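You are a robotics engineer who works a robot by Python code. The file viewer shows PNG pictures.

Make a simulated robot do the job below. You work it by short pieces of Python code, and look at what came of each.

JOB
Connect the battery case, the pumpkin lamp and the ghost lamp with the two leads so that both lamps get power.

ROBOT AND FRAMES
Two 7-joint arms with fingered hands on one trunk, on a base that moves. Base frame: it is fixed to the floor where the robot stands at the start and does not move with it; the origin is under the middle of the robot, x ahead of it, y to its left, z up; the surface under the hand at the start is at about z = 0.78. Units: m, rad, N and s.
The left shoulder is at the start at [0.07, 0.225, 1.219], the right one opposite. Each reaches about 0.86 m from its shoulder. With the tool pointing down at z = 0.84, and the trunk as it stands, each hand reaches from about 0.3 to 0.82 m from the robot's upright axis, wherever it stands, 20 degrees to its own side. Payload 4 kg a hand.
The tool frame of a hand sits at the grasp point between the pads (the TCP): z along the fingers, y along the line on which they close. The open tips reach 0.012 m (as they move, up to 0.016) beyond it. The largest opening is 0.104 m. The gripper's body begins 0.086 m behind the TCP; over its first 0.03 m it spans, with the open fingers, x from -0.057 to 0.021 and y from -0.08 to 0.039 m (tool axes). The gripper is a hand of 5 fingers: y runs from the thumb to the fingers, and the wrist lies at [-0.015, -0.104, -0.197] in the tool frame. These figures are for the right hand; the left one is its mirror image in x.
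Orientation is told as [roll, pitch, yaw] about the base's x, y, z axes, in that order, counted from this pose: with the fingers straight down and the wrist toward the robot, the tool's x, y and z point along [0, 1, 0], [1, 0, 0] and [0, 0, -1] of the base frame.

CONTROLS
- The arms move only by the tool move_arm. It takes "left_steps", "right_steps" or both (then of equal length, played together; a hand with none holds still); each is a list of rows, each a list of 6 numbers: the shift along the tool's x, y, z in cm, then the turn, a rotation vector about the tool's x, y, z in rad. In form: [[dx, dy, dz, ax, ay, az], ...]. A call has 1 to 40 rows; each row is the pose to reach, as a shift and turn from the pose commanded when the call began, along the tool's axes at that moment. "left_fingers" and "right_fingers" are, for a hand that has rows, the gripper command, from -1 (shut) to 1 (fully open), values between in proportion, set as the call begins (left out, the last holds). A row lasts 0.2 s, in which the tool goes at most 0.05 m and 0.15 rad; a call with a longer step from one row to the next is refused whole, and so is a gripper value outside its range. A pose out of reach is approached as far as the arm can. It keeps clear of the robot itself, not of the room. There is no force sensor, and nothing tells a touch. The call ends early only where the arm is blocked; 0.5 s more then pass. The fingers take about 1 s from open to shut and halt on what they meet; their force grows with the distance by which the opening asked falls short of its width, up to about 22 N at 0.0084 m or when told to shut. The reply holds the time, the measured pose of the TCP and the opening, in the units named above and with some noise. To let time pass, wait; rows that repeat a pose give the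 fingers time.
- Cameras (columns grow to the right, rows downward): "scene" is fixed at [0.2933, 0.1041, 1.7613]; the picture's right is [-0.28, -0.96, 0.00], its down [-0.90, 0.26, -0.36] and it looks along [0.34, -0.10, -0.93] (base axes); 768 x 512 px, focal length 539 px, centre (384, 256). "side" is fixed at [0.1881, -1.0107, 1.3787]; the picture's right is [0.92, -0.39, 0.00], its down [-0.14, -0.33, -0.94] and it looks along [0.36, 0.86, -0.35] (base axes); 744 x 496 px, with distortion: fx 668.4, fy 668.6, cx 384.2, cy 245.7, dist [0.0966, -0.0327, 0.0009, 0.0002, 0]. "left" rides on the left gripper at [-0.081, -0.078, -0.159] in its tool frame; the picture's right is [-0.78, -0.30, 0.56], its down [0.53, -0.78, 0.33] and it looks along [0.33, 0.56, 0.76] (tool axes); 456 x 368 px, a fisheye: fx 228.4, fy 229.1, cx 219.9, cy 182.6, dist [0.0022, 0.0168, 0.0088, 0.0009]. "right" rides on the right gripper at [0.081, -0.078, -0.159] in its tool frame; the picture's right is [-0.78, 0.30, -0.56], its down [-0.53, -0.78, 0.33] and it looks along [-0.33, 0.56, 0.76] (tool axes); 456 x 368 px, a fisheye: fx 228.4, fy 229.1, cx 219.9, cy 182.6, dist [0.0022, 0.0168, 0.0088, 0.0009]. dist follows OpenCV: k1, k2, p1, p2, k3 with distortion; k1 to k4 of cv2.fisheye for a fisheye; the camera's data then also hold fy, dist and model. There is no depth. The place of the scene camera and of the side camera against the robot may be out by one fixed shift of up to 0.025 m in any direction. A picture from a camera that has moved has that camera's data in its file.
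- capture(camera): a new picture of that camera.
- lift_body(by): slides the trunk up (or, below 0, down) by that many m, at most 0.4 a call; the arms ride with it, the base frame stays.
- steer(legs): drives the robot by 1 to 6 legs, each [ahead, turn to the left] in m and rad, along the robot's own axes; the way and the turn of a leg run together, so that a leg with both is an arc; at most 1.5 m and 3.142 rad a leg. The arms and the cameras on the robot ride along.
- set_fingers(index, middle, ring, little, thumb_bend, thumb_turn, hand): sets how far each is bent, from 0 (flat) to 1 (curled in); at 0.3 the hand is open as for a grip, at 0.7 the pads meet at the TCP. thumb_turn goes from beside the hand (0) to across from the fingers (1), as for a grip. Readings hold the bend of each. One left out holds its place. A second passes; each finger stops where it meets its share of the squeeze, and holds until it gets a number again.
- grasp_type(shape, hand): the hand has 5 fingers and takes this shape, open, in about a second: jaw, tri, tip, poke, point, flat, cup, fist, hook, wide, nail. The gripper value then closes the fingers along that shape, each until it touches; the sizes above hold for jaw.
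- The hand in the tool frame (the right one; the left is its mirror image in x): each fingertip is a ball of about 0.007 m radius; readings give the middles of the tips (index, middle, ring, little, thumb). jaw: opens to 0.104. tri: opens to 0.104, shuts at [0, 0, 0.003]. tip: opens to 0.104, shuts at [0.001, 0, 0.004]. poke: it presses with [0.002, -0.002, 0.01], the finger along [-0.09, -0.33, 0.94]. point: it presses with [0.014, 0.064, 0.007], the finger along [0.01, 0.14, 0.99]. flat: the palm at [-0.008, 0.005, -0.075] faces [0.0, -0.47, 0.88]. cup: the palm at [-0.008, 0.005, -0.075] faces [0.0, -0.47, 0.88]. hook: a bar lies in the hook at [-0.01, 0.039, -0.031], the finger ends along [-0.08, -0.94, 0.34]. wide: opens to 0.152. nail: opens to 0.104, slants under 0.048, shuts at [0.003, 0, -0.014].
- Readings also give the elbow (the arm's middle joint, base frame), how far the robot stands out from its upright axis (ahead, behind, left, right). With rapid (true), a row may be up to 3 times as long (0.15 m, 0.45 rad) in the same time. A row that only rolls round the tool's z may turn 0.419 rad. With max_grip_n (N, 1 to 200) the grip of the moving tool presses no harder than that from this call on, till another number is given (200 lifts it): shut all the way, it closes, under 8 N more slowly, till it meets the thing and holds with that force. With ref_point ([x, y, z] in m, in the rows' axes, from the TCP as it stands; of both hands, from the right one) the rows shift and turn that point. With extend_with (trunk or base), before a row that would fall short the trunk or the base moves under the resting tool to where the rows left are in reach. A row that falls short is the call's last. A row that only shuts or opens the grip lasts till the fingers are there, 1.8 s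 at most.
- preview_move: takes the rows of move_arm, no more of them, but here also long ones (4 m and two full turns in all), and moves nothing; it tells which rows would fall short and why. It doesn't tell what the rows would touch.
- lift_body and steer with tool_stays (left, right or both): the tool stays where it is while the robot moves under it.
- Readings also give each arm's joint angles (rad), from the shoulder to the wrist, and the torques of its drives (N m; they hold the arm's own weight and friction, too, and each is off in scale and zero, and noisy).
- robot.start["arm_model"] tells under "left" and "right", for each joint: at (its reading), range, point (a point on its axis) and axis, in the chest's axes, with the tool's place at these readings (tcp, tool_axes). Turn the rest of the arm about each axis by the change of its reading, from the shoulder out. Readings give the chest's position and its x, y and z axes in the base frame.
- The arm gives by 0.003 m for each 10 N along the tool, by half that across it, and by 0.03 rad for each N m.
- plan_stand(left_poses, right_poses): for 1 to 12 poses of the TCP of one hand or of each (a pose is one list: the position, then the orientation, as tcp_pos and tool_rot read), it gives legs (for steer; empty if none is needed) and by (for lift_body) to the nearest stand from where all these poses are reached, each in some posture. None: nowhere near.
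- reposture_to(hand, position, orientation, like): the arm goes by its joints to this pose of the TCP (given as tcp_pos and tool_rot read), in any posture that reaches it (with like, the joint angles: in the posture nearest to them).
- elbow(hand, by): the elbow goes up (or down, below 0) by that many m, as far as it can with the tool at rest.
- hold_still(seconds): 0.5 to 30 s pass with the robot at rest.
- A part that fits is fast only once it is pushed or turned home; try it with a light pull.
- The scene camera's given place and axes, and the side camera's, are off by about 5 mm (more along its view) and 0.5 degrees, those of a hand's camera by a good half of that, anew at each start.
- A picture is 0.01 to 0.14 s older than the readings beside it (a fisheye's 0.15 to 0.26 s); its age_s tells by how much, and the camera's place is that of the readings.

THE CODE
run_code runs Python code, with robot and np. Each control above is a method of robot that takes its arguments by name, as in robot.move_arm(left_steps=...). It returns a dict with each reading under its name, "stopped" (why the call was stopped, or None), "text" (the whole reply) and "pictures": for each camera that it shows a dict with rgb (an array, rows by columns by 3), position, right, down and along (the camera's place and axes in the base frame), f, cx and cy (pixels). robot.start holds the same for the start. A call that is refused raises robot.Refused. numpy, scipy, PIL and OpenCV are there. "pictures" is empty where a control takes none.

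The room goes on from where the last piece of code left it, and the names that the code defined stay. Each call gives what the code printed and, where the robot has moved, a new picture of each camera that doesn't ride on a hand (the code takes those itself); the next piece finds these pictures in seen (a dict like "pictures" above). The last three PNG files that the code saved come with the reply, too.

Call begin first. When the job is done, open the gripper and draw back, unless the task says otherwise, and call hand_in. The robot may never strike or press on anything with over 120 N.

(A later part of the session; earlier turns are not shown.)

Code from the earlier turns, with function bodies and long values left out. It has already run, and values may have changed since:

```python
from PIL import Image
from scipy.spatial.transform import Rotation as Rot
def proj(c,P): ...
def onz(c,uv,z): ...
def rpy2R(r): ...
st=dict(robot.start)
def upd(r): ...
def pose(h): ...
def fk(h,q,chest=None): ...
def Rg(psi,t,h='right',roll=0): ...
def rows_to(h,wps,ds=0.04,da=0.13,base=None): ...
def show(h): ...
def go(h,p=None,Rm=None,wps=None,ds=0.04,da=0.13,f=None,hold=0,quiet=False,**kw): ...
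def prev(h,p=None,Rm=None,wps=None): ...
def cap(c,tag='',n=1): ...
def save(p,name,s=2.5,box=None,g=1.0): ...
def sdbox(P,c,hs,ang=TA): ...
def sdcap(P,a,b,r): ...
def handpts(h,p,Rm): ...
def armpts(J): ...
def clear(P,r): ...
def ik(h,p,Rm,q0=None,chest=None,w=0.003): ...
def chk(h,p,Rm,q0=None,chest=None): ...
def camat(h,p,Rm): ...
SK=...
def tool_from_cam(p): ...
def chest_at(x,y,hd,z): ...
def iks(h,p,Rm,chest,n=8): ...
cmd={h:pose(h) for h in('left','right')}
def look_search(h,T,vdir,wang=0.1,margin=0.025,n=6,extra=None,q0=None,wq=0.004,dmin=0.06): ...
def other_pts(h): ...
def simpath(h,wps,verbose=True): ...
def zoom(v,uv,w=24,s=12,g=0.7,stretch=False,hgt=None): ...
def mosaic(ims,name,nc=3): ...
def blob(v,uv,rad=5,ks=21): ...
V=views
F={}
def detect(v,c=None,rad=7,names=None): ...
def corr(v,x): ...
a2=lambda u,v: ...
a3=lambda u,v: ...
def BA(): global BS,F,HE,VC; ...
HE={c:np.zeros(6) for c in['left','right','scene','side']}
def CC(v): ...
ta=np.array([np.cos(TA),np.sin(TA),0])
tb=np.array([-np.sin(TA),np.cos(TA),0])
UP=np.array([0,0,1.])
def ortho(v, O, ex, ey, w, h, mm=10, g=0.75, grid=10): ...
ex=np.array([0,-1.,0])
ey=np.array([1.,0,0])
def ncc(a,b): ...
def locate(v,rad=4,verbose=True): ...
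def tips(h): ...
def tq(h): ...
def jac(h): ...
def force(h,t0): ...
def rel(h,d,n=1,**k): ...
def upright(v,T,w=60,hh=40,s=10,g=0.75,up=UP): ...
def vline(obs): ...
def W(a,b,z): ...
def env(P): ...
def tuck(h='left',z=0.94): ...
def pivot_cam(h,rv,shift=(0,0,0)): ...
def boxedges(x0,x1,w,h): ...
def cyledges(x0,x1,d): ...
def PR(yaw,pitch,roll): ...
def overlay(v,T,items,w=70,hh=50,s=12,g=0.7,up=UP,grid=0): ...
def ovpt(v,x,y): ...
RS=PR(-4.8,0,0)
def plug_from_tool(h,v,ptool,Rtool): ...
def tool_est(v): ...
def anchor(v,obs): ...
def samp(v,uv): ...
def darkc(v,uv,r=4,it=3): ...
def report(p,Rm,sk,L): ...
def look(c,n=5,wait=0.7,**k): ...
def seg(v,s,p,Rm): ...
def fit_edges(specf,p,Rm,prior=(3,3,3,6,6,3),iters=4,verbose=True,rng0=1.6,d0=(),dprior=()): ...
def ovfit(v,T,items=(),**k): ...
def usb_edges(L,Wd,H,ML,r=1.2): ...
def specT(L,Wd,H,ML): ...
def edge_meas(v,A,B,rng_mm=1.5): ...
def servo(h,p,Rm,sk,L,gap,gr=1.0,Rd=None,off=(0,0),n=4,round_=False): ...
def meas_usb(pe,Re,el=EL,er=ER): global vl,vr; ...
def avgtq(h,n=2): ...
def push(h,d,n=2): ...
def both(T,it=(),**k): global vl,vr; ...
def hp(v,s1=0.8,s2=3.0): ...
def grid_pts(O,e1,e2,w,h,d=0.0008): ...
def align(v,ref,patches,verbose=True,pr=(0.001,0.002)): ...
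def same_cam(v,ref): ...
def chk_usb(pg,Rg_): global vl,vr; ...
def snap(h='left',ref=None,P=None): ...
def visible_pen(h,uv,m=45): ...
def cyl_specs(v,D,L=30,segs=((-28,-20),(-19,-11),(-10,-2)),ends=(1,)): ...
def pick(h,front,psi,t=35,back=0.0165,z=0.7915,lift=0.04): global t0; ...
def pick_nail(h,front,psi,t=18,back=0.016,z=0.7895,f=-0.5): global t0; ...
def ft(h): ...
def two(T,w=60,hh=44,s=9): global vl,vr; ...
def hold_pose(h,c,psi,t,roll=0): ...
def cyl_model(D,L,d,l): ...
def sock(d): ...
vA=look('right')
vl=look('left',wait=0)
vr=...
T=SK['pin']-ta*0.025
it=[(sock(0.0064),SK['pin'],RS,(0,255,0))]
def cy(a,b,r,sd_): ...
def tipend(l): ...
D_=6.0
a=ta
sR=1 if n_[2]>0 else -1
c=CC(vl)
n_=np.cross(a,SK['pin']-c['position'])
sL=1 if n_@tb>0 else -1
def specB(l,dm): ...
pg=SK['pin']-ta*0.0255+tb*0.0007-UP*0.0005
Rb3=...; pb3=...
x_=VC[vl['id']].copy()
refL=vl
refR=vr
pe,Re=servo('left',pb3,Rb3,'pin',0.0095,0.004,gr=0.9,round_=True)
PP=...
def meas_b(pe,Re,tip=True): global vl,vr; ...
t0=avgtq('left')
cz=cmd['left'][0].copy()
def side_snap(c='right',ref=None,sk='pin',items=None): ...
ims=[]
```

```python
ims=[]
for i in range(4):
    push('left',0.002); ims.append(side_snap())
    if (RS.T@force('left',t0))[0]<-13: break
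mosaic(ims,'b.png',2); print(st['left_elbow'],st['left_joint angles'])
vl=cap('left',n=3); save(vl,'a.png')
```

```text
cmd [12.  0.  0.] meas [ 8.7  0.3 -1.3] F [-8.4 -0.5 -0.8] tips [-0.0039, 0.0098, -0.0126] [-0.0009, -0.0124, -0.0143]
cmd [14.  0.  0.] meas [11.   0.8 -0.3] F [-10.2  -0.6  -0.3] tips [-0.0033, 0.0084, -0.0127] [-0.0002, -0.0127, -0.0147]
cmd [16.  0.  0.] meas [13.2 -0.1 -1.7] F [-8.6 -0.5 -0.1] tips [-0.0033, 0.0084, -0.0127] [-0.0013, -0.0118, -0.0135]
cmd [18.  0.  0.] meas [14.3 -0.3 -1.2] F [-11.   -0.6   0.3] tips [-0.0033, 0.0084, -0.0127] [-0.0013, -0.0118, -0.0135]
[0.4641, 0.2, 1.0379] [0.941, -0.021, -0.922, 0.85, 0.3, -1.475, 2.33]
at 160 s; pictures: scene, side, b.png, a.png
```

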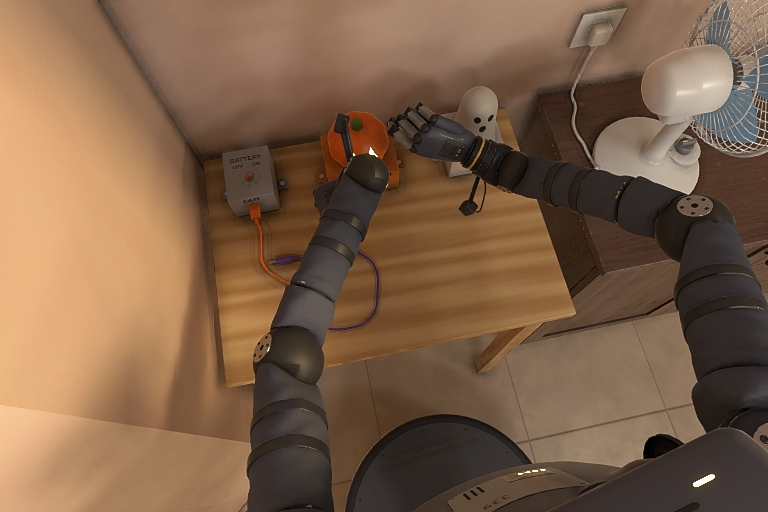

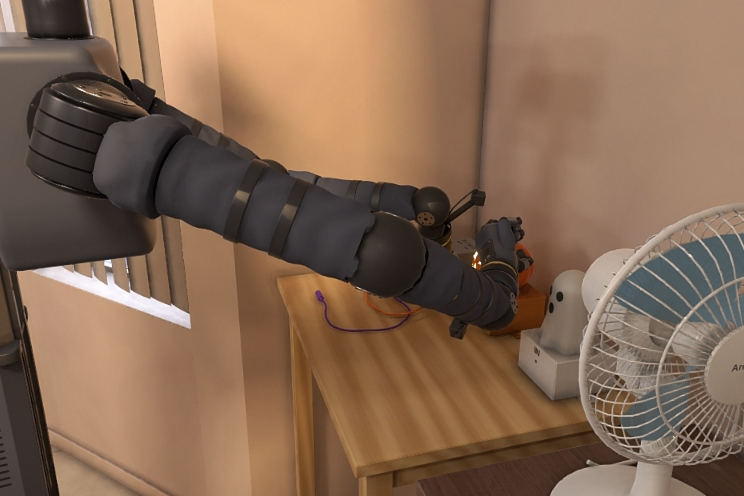

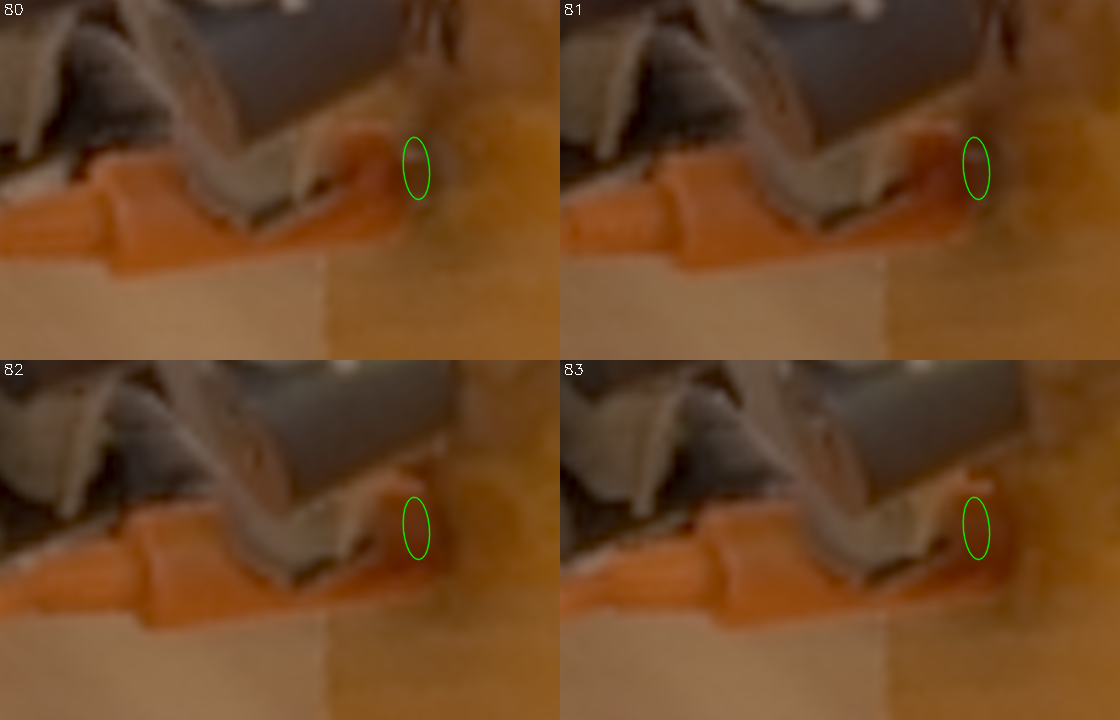

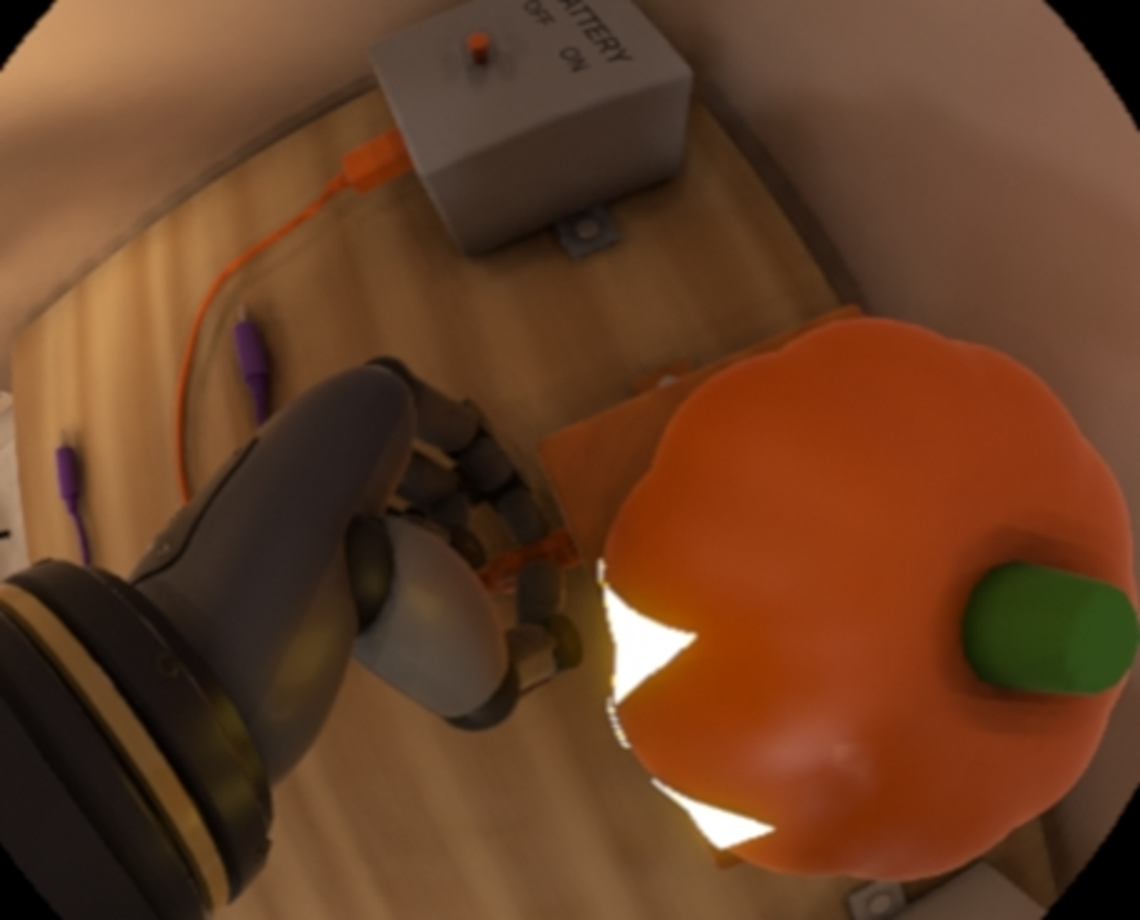

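```python
ims=[]
push('left',-0.004); push('left',-0.002)
for i in range(3):
    if (RS.T@force('left',t0))[0]>1.5: break
    push('left',-0.001)
ims.append(side_snap())
back=0.018-(RS.T@(cmd['left'][0]-cz))[0]
push('left',back-0.0005); ims.append(side_snap()); push('left',-0.004)
go('left',cmd['left'][0],f=-0.45,hold=3); print(st['left_fingertips'])
rel('left',-ta*0.012+UP*0.03+tb*0.004,n=5,hold=1); ims.append(side_snap())
rel('left',-ta*0.04+UP*0.03,n=3,hold=1); tuck(z=0.96); ims.append(side_snap())
mosaic(ims,'b.png',2)
```

```text
cmd [14.  0.  0.] meas [13.8 -0.5 -1. ] F [-3.5 -1.1  0. ] tips [-0.0033, 0.0084, -0.0127] [-0.0023, -0.0123, -0.0153]
cmd [12.  0.  0.] meas [12.4 -0.2 -1. ] F [ 0.5 -3.  -0.8] tips [-0.0033, 0.0084, -0.0127] [-0.0031, -0.0123, -0.0142]
cmd [11.  0.  0.] meas [11.5  0.5  0.3] F [ 1.8 -3.2  0.7] tips [-0.0033, 0.0084, -0.0127] [-0.0039, -0.0132, -0.0148]
cmd [17.5  0.   0. ] meas [12.1  0.1 -1.6] F [-8.5 -2.5  1.5] tips [-0.0033, 0.0084, -0.0127] [-0.0029, -0.0115, -0.0143]
cmd [13.5  0.   0. ] meas [12.1  0.2 -1.4] F [-1.7 -1.8 -0.9] tips [-0.0033, 0.0084, -0.0127] [-0.0024, -0.012, -0.0139]
left pos [0.7965 0.0438 0.8096] err mm [ 1.4 -0.8  0.4] rot err [-0.001  0.    -0.004] gap 0.0291 elbow [0.4602, 0.2006, 1.0338] q [0.932, -0.012, -0.918, 0.876, 0.293, -1.485, 2.332]
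[[-0.0022, 0.0217, -0.0134], [0.0091, -0.0036, -0.0464], [0.0253, -0.0071, -0.0565], [0.0351, -0.0097, -0.0618], [-0.0019, -0.0217, -0.0148]]
left pos [0.7856 0.0498 0.8374] err mm [ 2.1  0.2 -1.8] rot err [-0.  0.  0.] gap 0.029 elbow [0.4575, 0.2241, 1.0249] q [0.916, 0.04, -0.899, 1.042, 0.298, -1.604, 2.339]
left pos [0.7463 0.0521 0.8688] err mm [ 2.6 -0.9 -0.4] rot err [ 0.001  0.001 -0.003] gap 0.0291 elbow [0.4487, 0.2486, 1.0151] q [0.866, 0.122, -0.901, 1.321, 0.319, -1.777, 2.398]
elbow [0.4051, 0.1739, 0.9742] (0.1194, 'left', 2)
at 171 s; pictures: scene, side, b.png
```

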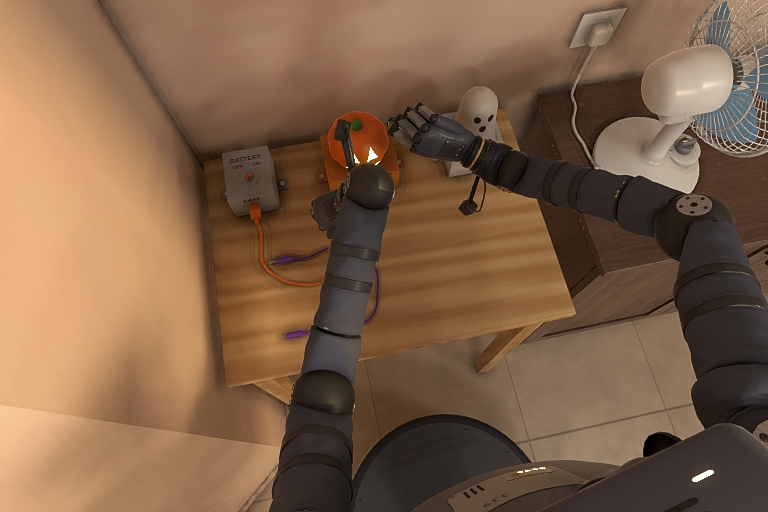

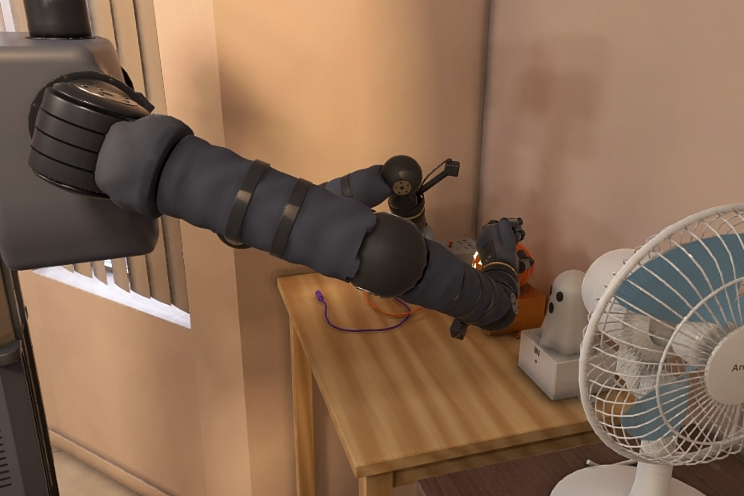

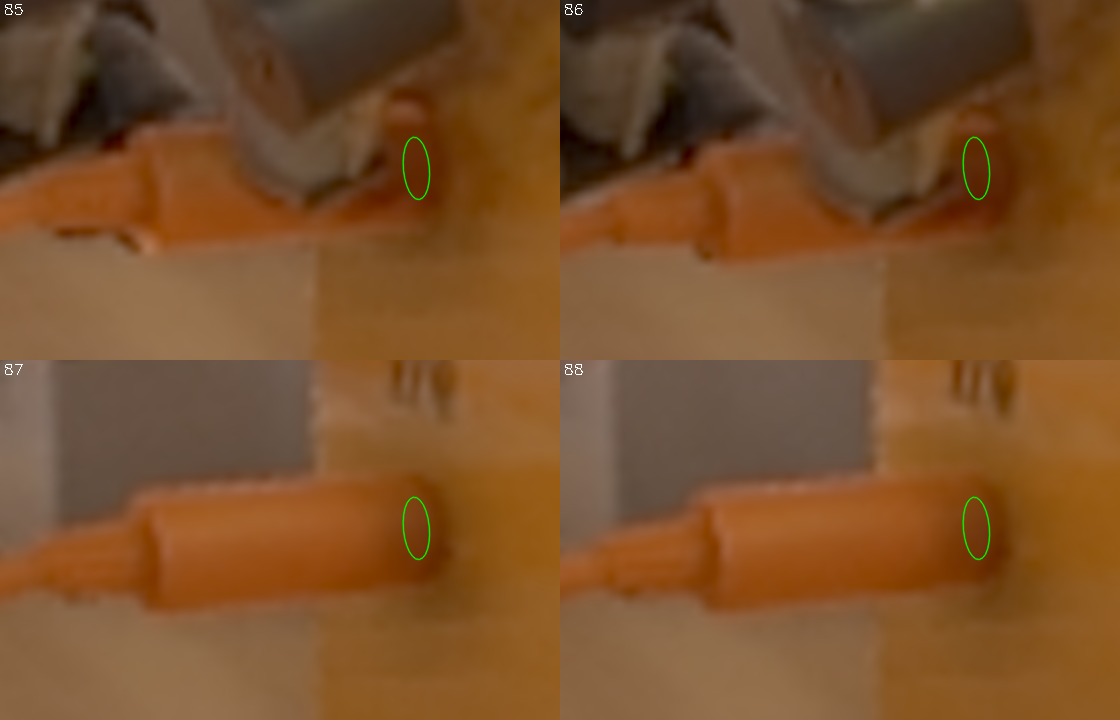

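```python
F.pop('pin',None); F.pop('pn',None)
w=[((0.76,-0.12,1.0),None),((0.66,-0.20,0.98),rpy2R(np.radians([-40,-20,60]))),((0.60,-0.22,0.95),Rg(90,20))]
m,e=simpath('right',w)
if m>0.02: go('right',wps=w); chk('right',*pose('right'))
wl=[((0.72,0.12,0.95),Rg(-20,30,'left',-10)),((0.68,0.19,1.02),Rg(-30,38,'left')),((0.67,0.22,1.09),Rg(-30,46,'left'))]
simpath('left',wl)
for w_ in wl: go('left',*w_,ds=0.03); tuck(z=0.93)
vsc=cap('scene',n=4); VC[vsc['id']]=np.zeros(6)
def topmap(v=None,name='a.png'):
    if v is None: upd(robot.hold_still(seconds=0.5)); v=cap('scene',n=4); VC[v['id']]=np.zeros(6)
    Image.fromarray(ortho(v,(0.65,0.0,0.786),ex,ey,620,400,2,grid=50)).save(name); return v
topmap(vsc)
def mp(u,v): return np.array([0.65+(400-v)/2000,(620-u)/2000,0.786])
```

```text
right 23 rows ik 0.0001 hand (0.0505, 'ghost', 1, 'row', 0) arm (0.0542, 'fan', 4, 'row', 2) other (0.081, 'row', 3) q [ 1.81  1.22 -2.17  2.19  0.82 -0.66  1.46] elb [ 0.32 -0.53  1.24]
right pos [ 0.5996 -0.2214  0.9516] err mm [-0.4 -1.4  1.6] rot err [-0.001 -0.003 -0.003] gap 0.0216 elbow [0.3085, -0.5334, 1.2195] q [1.637, 1.257, -1.965, 2.194, 0.848, -0.719, 1.386]
right ik err 0.0 q [ 1.64  1.26 -1.96  2.2   0.85 -0.72  1.39] elb [ 0.3082 -0.5348  1.2202] hand (0.141, 'fan', 0) arm (0.1041, 'fan', 7)
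left 11 rows ik 0.0 hand (0.0578, 'left', 6, 'row', 10) arm (-0.0138, 'left', 4, 'row', 10) other (0.196, 'row', 0) q [ 0.54  0.4  -0.3   2.3   0.01 -1.87  1.64] elb [0.36 0.35 0.97]
left pos [0.7192 0.1201 0.949 ] err mm [-0.8  0.1 -1. ] rot err [ 0.     0.005 -0.006] gap 0.0291 elbow [0.3984, 0.2706, 0.9704] q [0.646, 0.183, -0.621, 1.785, -0.082, -1.895, 1.927]
elbow [0.371, 0.2075, 0.9408] (0.1013, 'left', 3)
left pos [0.6812 0.1905 1.021 ] err mm [1.2 0.5 1. ] rot err [ 0.003 -0.001 -0.003] gap 0.0291 elbow [0.3478, 0.293, 0.9374] q [0.456, 0.229, -0.353, 2.171, -0.202, -1.824, 1.517]
elbow [0.3478, 0.293, 0.9374] (0.0309, 'left', 4)
left pos [0.6709 0.2211 1.0893] err mm [ 0.9  1.1 -0.7] rot err [-0.002  0.001 -0.   ] gap 0.0291 elbow [0.3582, 0.3057, 0.9501] q [0.513, 0.262, -0.208, 2.302, -0.089, -1.873, 1.48]
elbow [0.3587, 0.2736, 0.9439] (0.0333, 'left', 4)
at 181 s; pictures: scene, side, a.png
```

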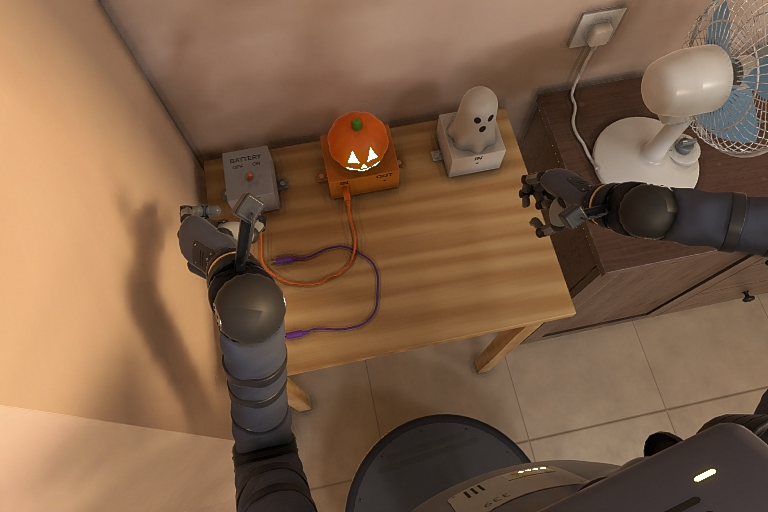

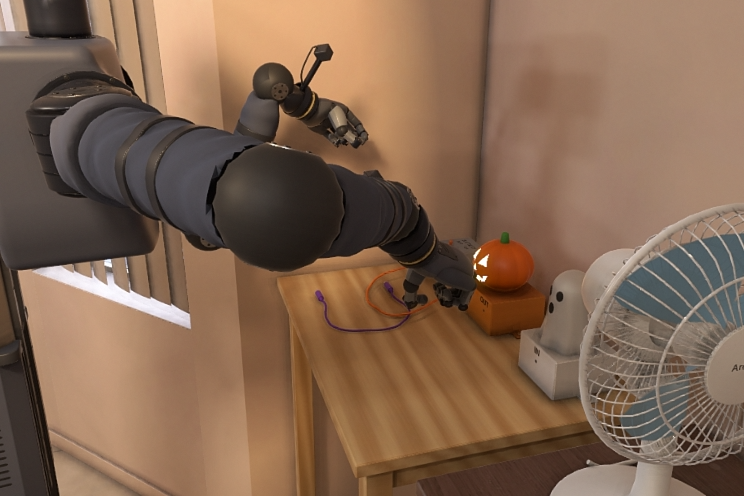

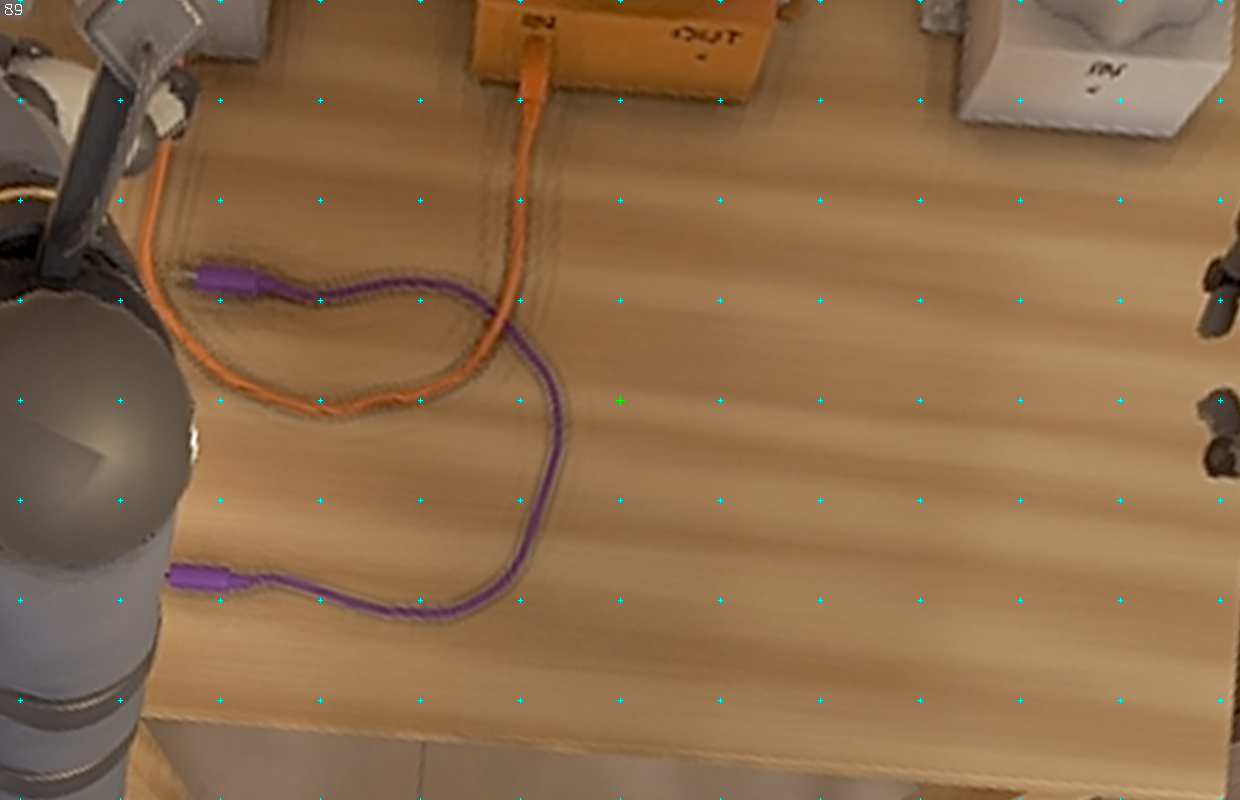

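```python
upd(robot.grasp_type(shape='tip',hand='right'))
upd(robot.elbow(hand='right',by=-0.14))
RD=Rg(79,5); c0=np.array([0.615,0.055,0.7925])
w=[(c0+[0,-0.05,0.08],RD),(c0+[0,0,0.03],RD)]
m,e=simpath('right',w)
go('right',wps=w,f=-0.12,hold=1,max_grip_n=200); print(tips('right')[[0,4]])
vr=look('right'); save(vr,'b.png')
Image.fromarray(ortho(vr,(0.63,0.07,0.785),ex,ey,200,200,4,grid=10)).save('a.png')
```

```text
right 11 rows ik 0.0 hand (0.0303, 'table', 12, 'row', 10) arm (0.121, 'fan', 6, 'row', 0) other (0.093, 'row', 10) q [ 0.67  0.11 -1.19  1.65  0.04 -1.6   1.39] elb [ 0.4  -0.24  0.97]
right pos [0.6162 0.0544 0.8231] err mm [ 1.2 -0.6  0.6] rot err [ 0.    -0.003  0.002] gap 0.0437 elbow [0.3976, -0.2391, 0.9648] q [0.654, 0.106, -1.168, 1.655, 0.026, -1.599, 1.372]
[[0.6459 0.0493 0.8185]
 [0.5854 0.0607 0.8199]]
view 90 right corr [ 0.7 -1.3 -0.1  1.7  0.5 -1.2] {'pout': 0.18, 'gin': 0.21, 'geL': 0.14, 'gm': 0.01, 'geR': 0.09}
at 187 s; pictures: scene, side, b.png, a.png
```

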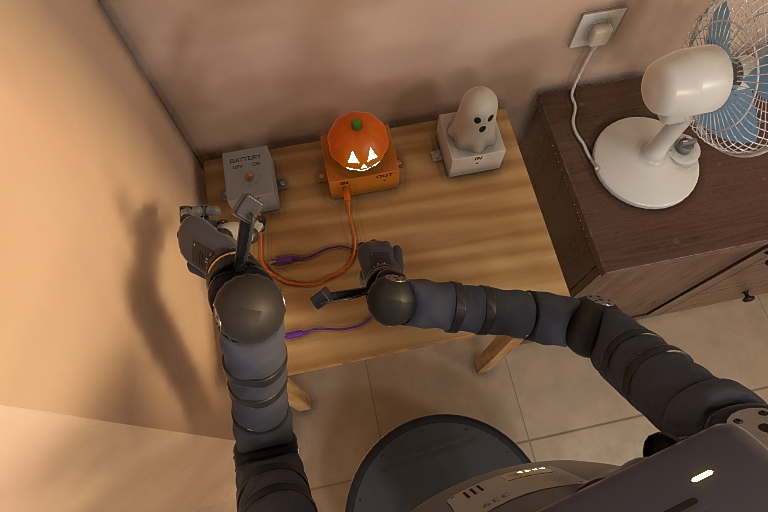

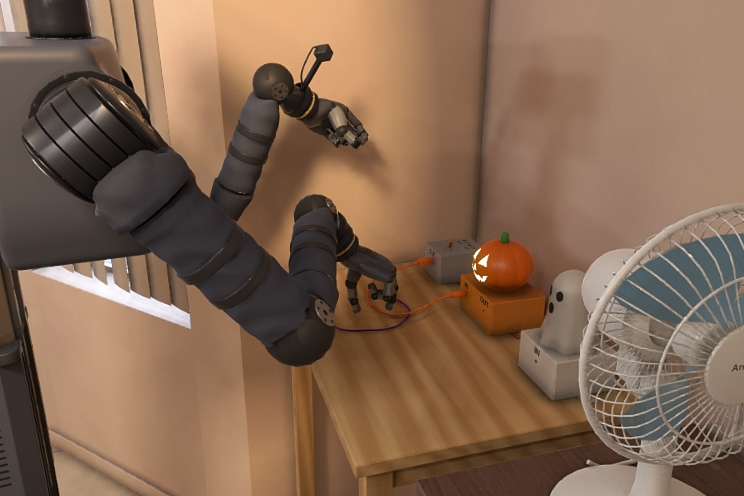

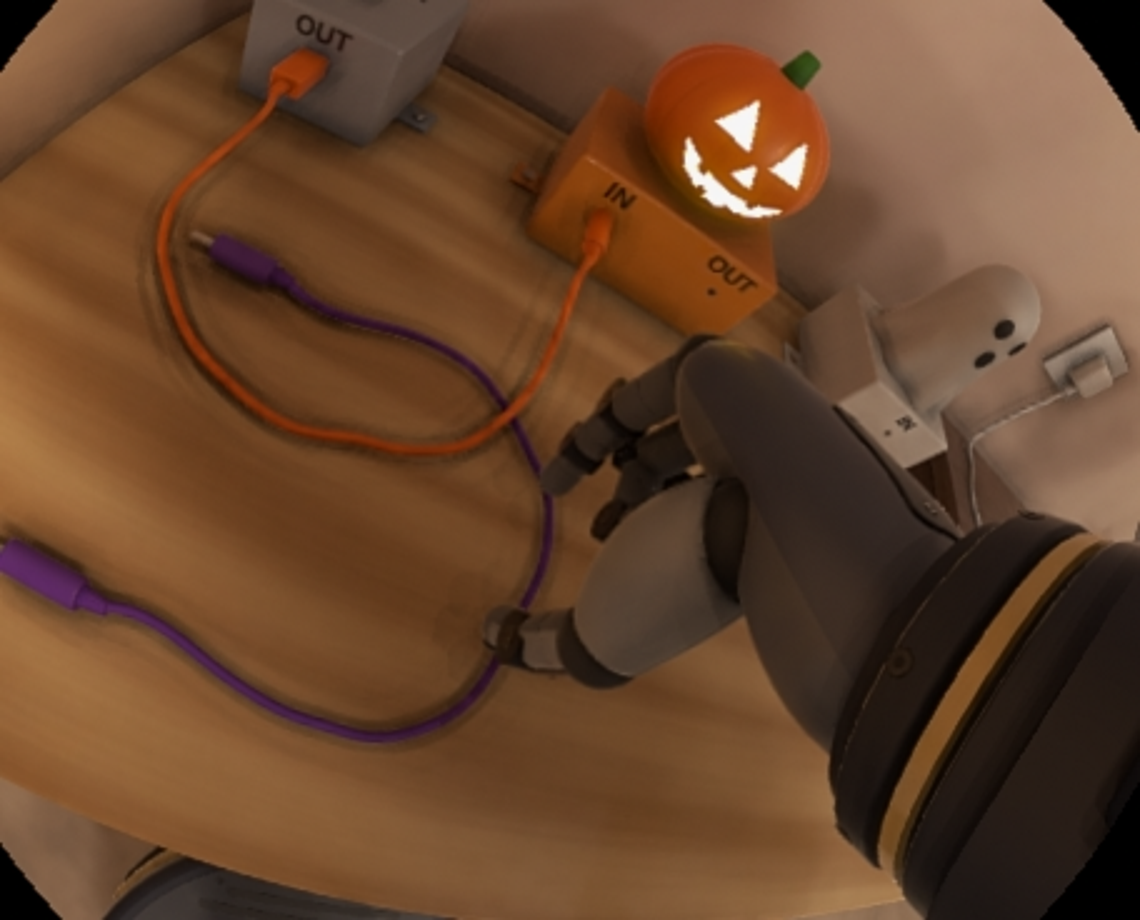

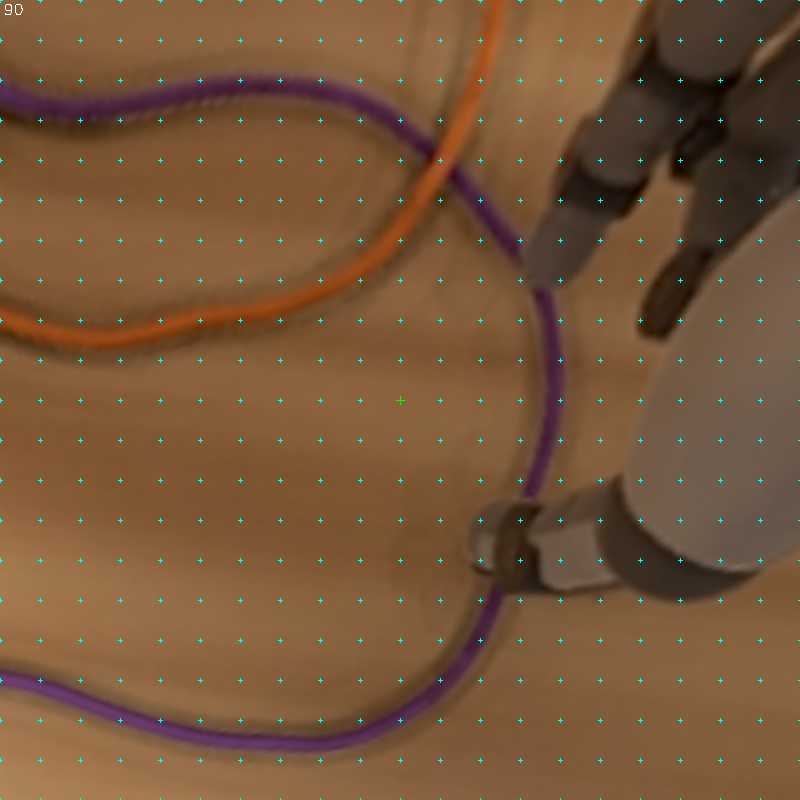

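```python
go('right',c0+[0,0,0.005],ds=0.01,hold=1,quiet=True); t0=avgtq('right',1)
go('right',c0-[0,0,0.0003],ds=0.003,hold=1); print(tips('right')[[0,4]],force('right',t0))
dd=np.array([-0.12,-0.99,0]); 
rel('right',dd*0.08,n=8,hold=1); print(tips('right')[[0,4]])
vr=look('right'); save(vr,'b.png')
```

```text
right pos [0.614  0.0526 0.7927] err mm [-1.  -2.4  0.5] rot err [ 0.    -0.003  0.002] gap 0.0444 elbow [0.3913, -0.2451, 0.9565] q [0.628, 0.115, -1.199, 1.599, 0.003, -1.525, 1.405]
[[0.6437 0.0475 0.7881]
 [0.5832 0.0589 0.7895]] [0.7599 0.2453 1.8016]
right pos [ 0.6039 -0.0255  0.793 ] err mm [-1.5 -1.3  0.8] rot err [ 0.    -0.003  0.002] gap 0.0462 elbow [0.3659, -0.317, 0.9577] q [0.576, 0.342, -1.155, 1.803, 0.047, -1.501, 1.377]
[[ 0.6336 -0.0306  0.7884]
 [ 0.5731 -0.0192  0.7898]]
view 91 right corr [ 0.4 -0.6 -0.9  0.7  1.6 -0.1] {'pout': 0.07, 'gin': 0.25, 'geL': 0.06, 'gm': 0.04, 'geR': 0.08}
at 193 s; pictures: scene, side, b.png
```

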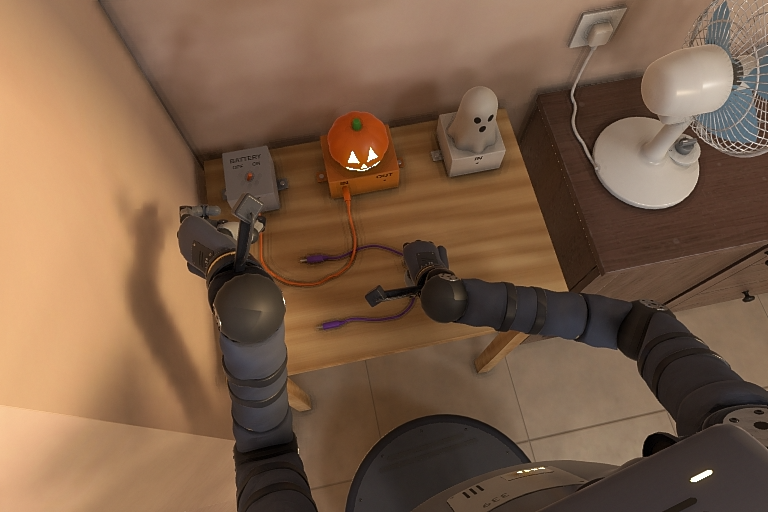

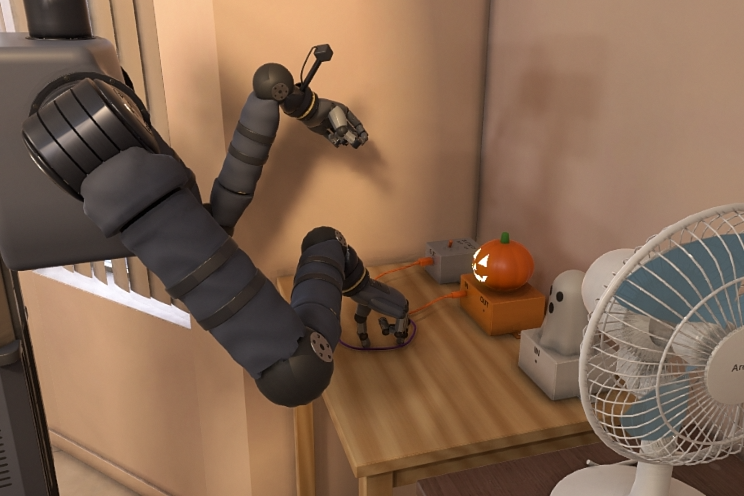

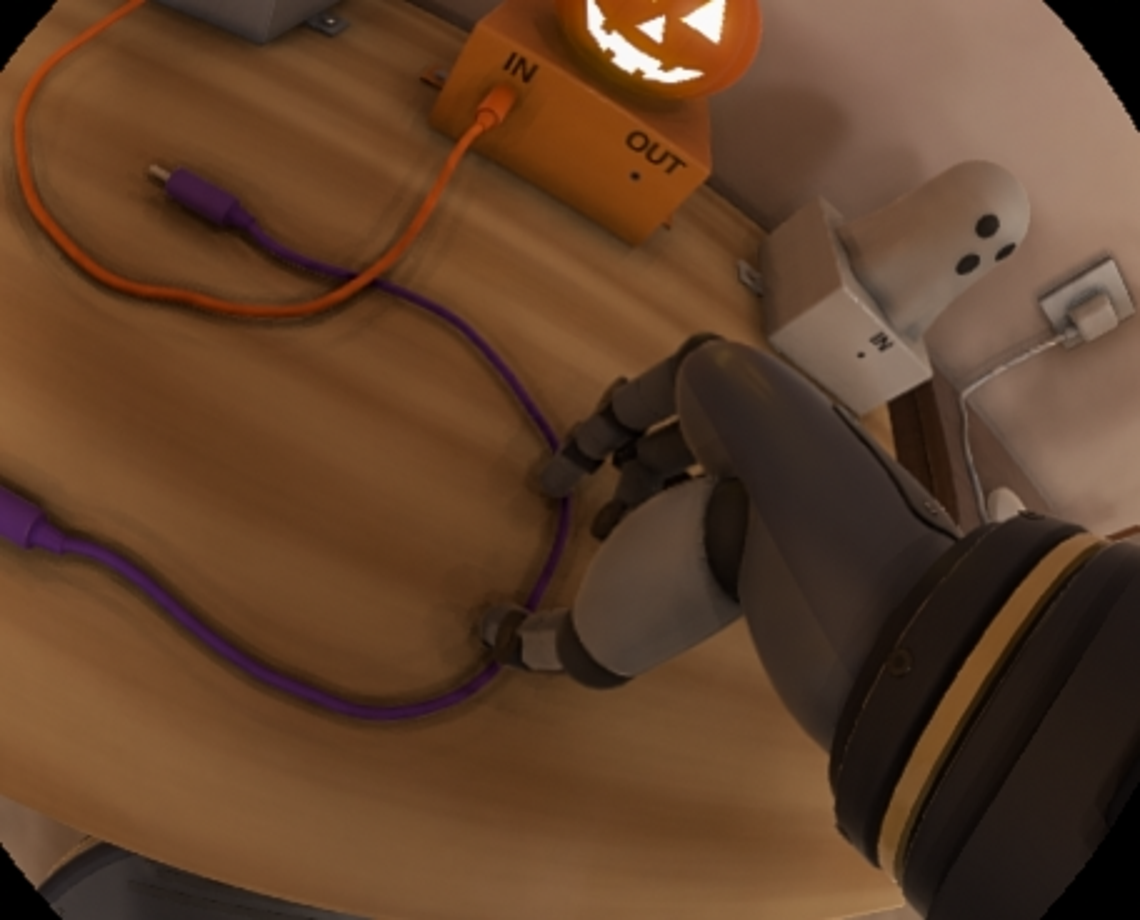

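```python
rel('right',dd*0.08,n=8,hold=1)
rel('right',np.array([-0.02,-0.078,0]),n=8,hold=1)
rel('right',np.array([0,0.008,0.0]),n=1,quiet=True)
rel('right',np.array([0,0.0,0.08]),n=4,hold=1); chk('right',*pose('right'))
vr=look('right'); save(vr,'b.png'); vsc=topmap()
```

```text
right pos [ 0.5945 -0.1037  0.7918] err mm [-1.3 -0.3 -0.4] rot err [ 0.003 -0.002  0.001] gap 0.0456 elbow [0.3381, -0.39, 0.9773] q [0.517, 0.572, -1.098, 1.951, 0.11, -1.417, 1.358]
right pos [ 0.575  -0.1822  0.7914] err mm [-0.8 -0.8 -0.8] rot err [-0.    -0.004  0.001] gap 0.0462 elbow [0.2994, -0.4585, 1.0058] q [0.442, 0.826, -1.044, 2.068, 0.173, -1.285, 1.365]
right pos [ 0.5754 -0.1759  0.8715] err mm [-0.4 -2.5 -0.7] rot err [-0.    -0.004  0.001] gap 0.0468 elbow [0.3216, -0.4566, 1.0232] q [0.55, 0.833, -0.974, 2.227, 0.318, -1.491, 1.323]
right ik err 0.0 q [ 0.55  0.84 -0.97  2.23  0.32 -1.48  1.32] elb [ 0.3194 -0.4587  1.027 ] hand (0.0792, 'table', 12) arm (0.1271, 'fan', 4)
view 92 right corr [-0.2 -0.5 -1.1  1.5  0.4 -1.1] {'pout': 0.07, 'gin': 0.23, 'geL': 0.09, 'gm': 0.03, 'geR': 0.09}
at 200 s; pictures: scene, side, b.png, a.png
```

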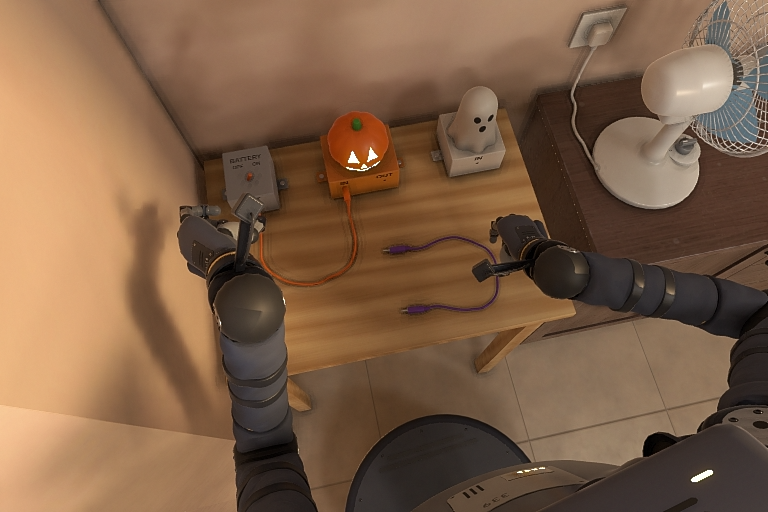

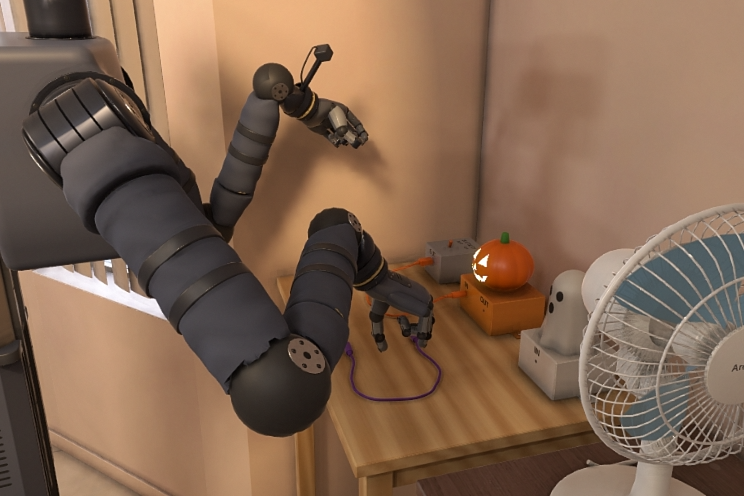

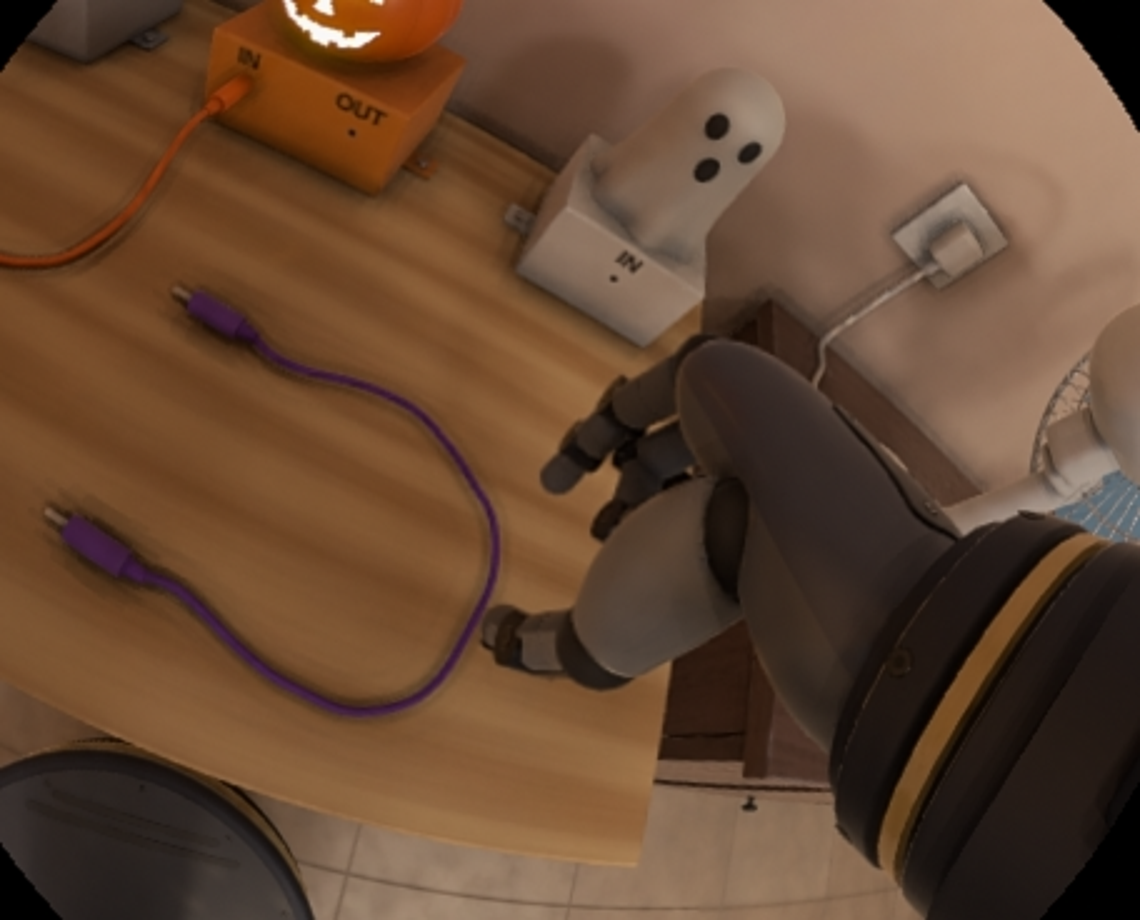

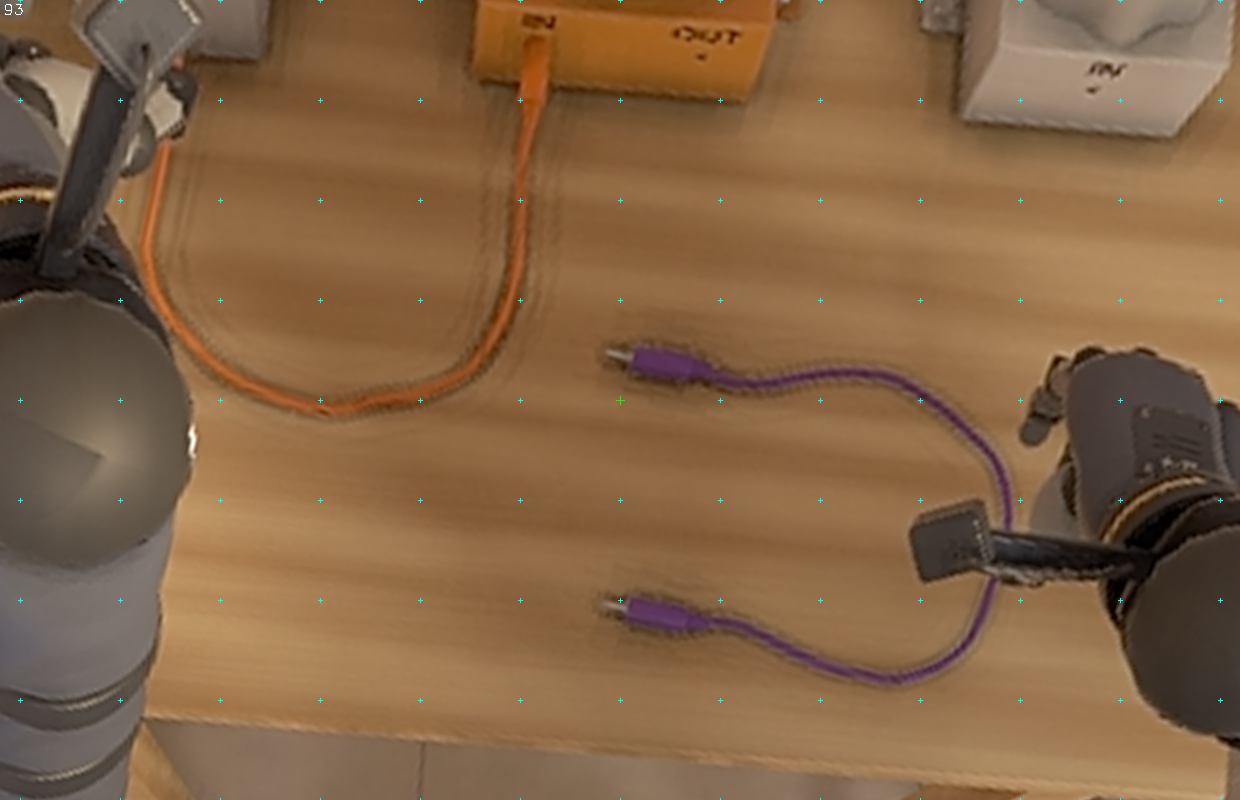

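```python
upd(robot.grasp_type(shape='nail',hand='right'))
def meas_table_plug(front,psi,vs,specs=None):
    p,Rm=fit_edges(specs or [(v,cyl_specs(v,12)) for v in vs],np.array(front),PR(psi,0,0),prior=(3,3,0.4,0.01,0.5,5),rng0=2.2)
    ps_=Rot.from_matrix(Rm).as_euler('ZYX',degrees=True)[0]; print(p,ps_)
    mosaic([ovfit(v,p-Rm[:,0]*0.01,w=60,hh=44,s=10) for v in vs],'b.png',3); return p,ps_
w=[hold_pose('right',(0.665,-0.06,0.84),79,18)]
simpath('right',w); go('right',wps=w,f=-0.5,hold=1); chk('right',*pose('right'))
vr=look('right'); save(vr,'a.png')
f1=mp(632,359); f1[2]=0.7884
f1,psi1=meas_table_plug(f1,79,[vr,V[92],vsc])
```

```text
right 6 rows ik 0.0 hand (0.0351, 'table', 12, 'row', 5) arm (0.1277, 'fan', 4, 'row', 0) other (0.195, 'row', 5) q [ 0.61  0.49 -1.01  1.79  0.26 -1.22  1.35] elb [ 0.37 -0.36  0.98]
right pos [ 0.6678 -0.0599  0.8292] err mm [ 0.6 -0.5  2. ] rot err [-0.003  0.001 -0.004] gap 0.0296 elbow [0.3737, -0.3662, 0.9846] q [0.625, 0.49, -1.019, 1.787, 0.257, -1.225, 1.36]
right ik err 0.0 q [ 0.63  0.49 -1.02  1.79  0.26 -1.22  1.36] elb [ 0.372  -0.3652  0.984 ] hand (0.0371, 'table', 12) arm (0.1506, 'fan', 4)
view 94 right corr [-0.6 -0.3 -1.2  1.2  0.  -0.1] {'pout': 0.08, 'geL': 0.07, 'gm': 0.05, 'geR': 0.09}
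res px [-0.26  0.29 -0.19  0.41 -0.23  0.29 -0.12  0.05 -0.07 -0.19  0.07  0.32  0.01  0.01  0.57 -0.21  0.18 -0.11 -0.46 -0.38  0.39] 
sd [0.24 0.33 0.38 0.01 0.51 0.96] dims []
[ 0.6702 -0.0058  0.7886] 80.71019042018608
at 203 s; pictures: scene, side, a.png, b.png
```

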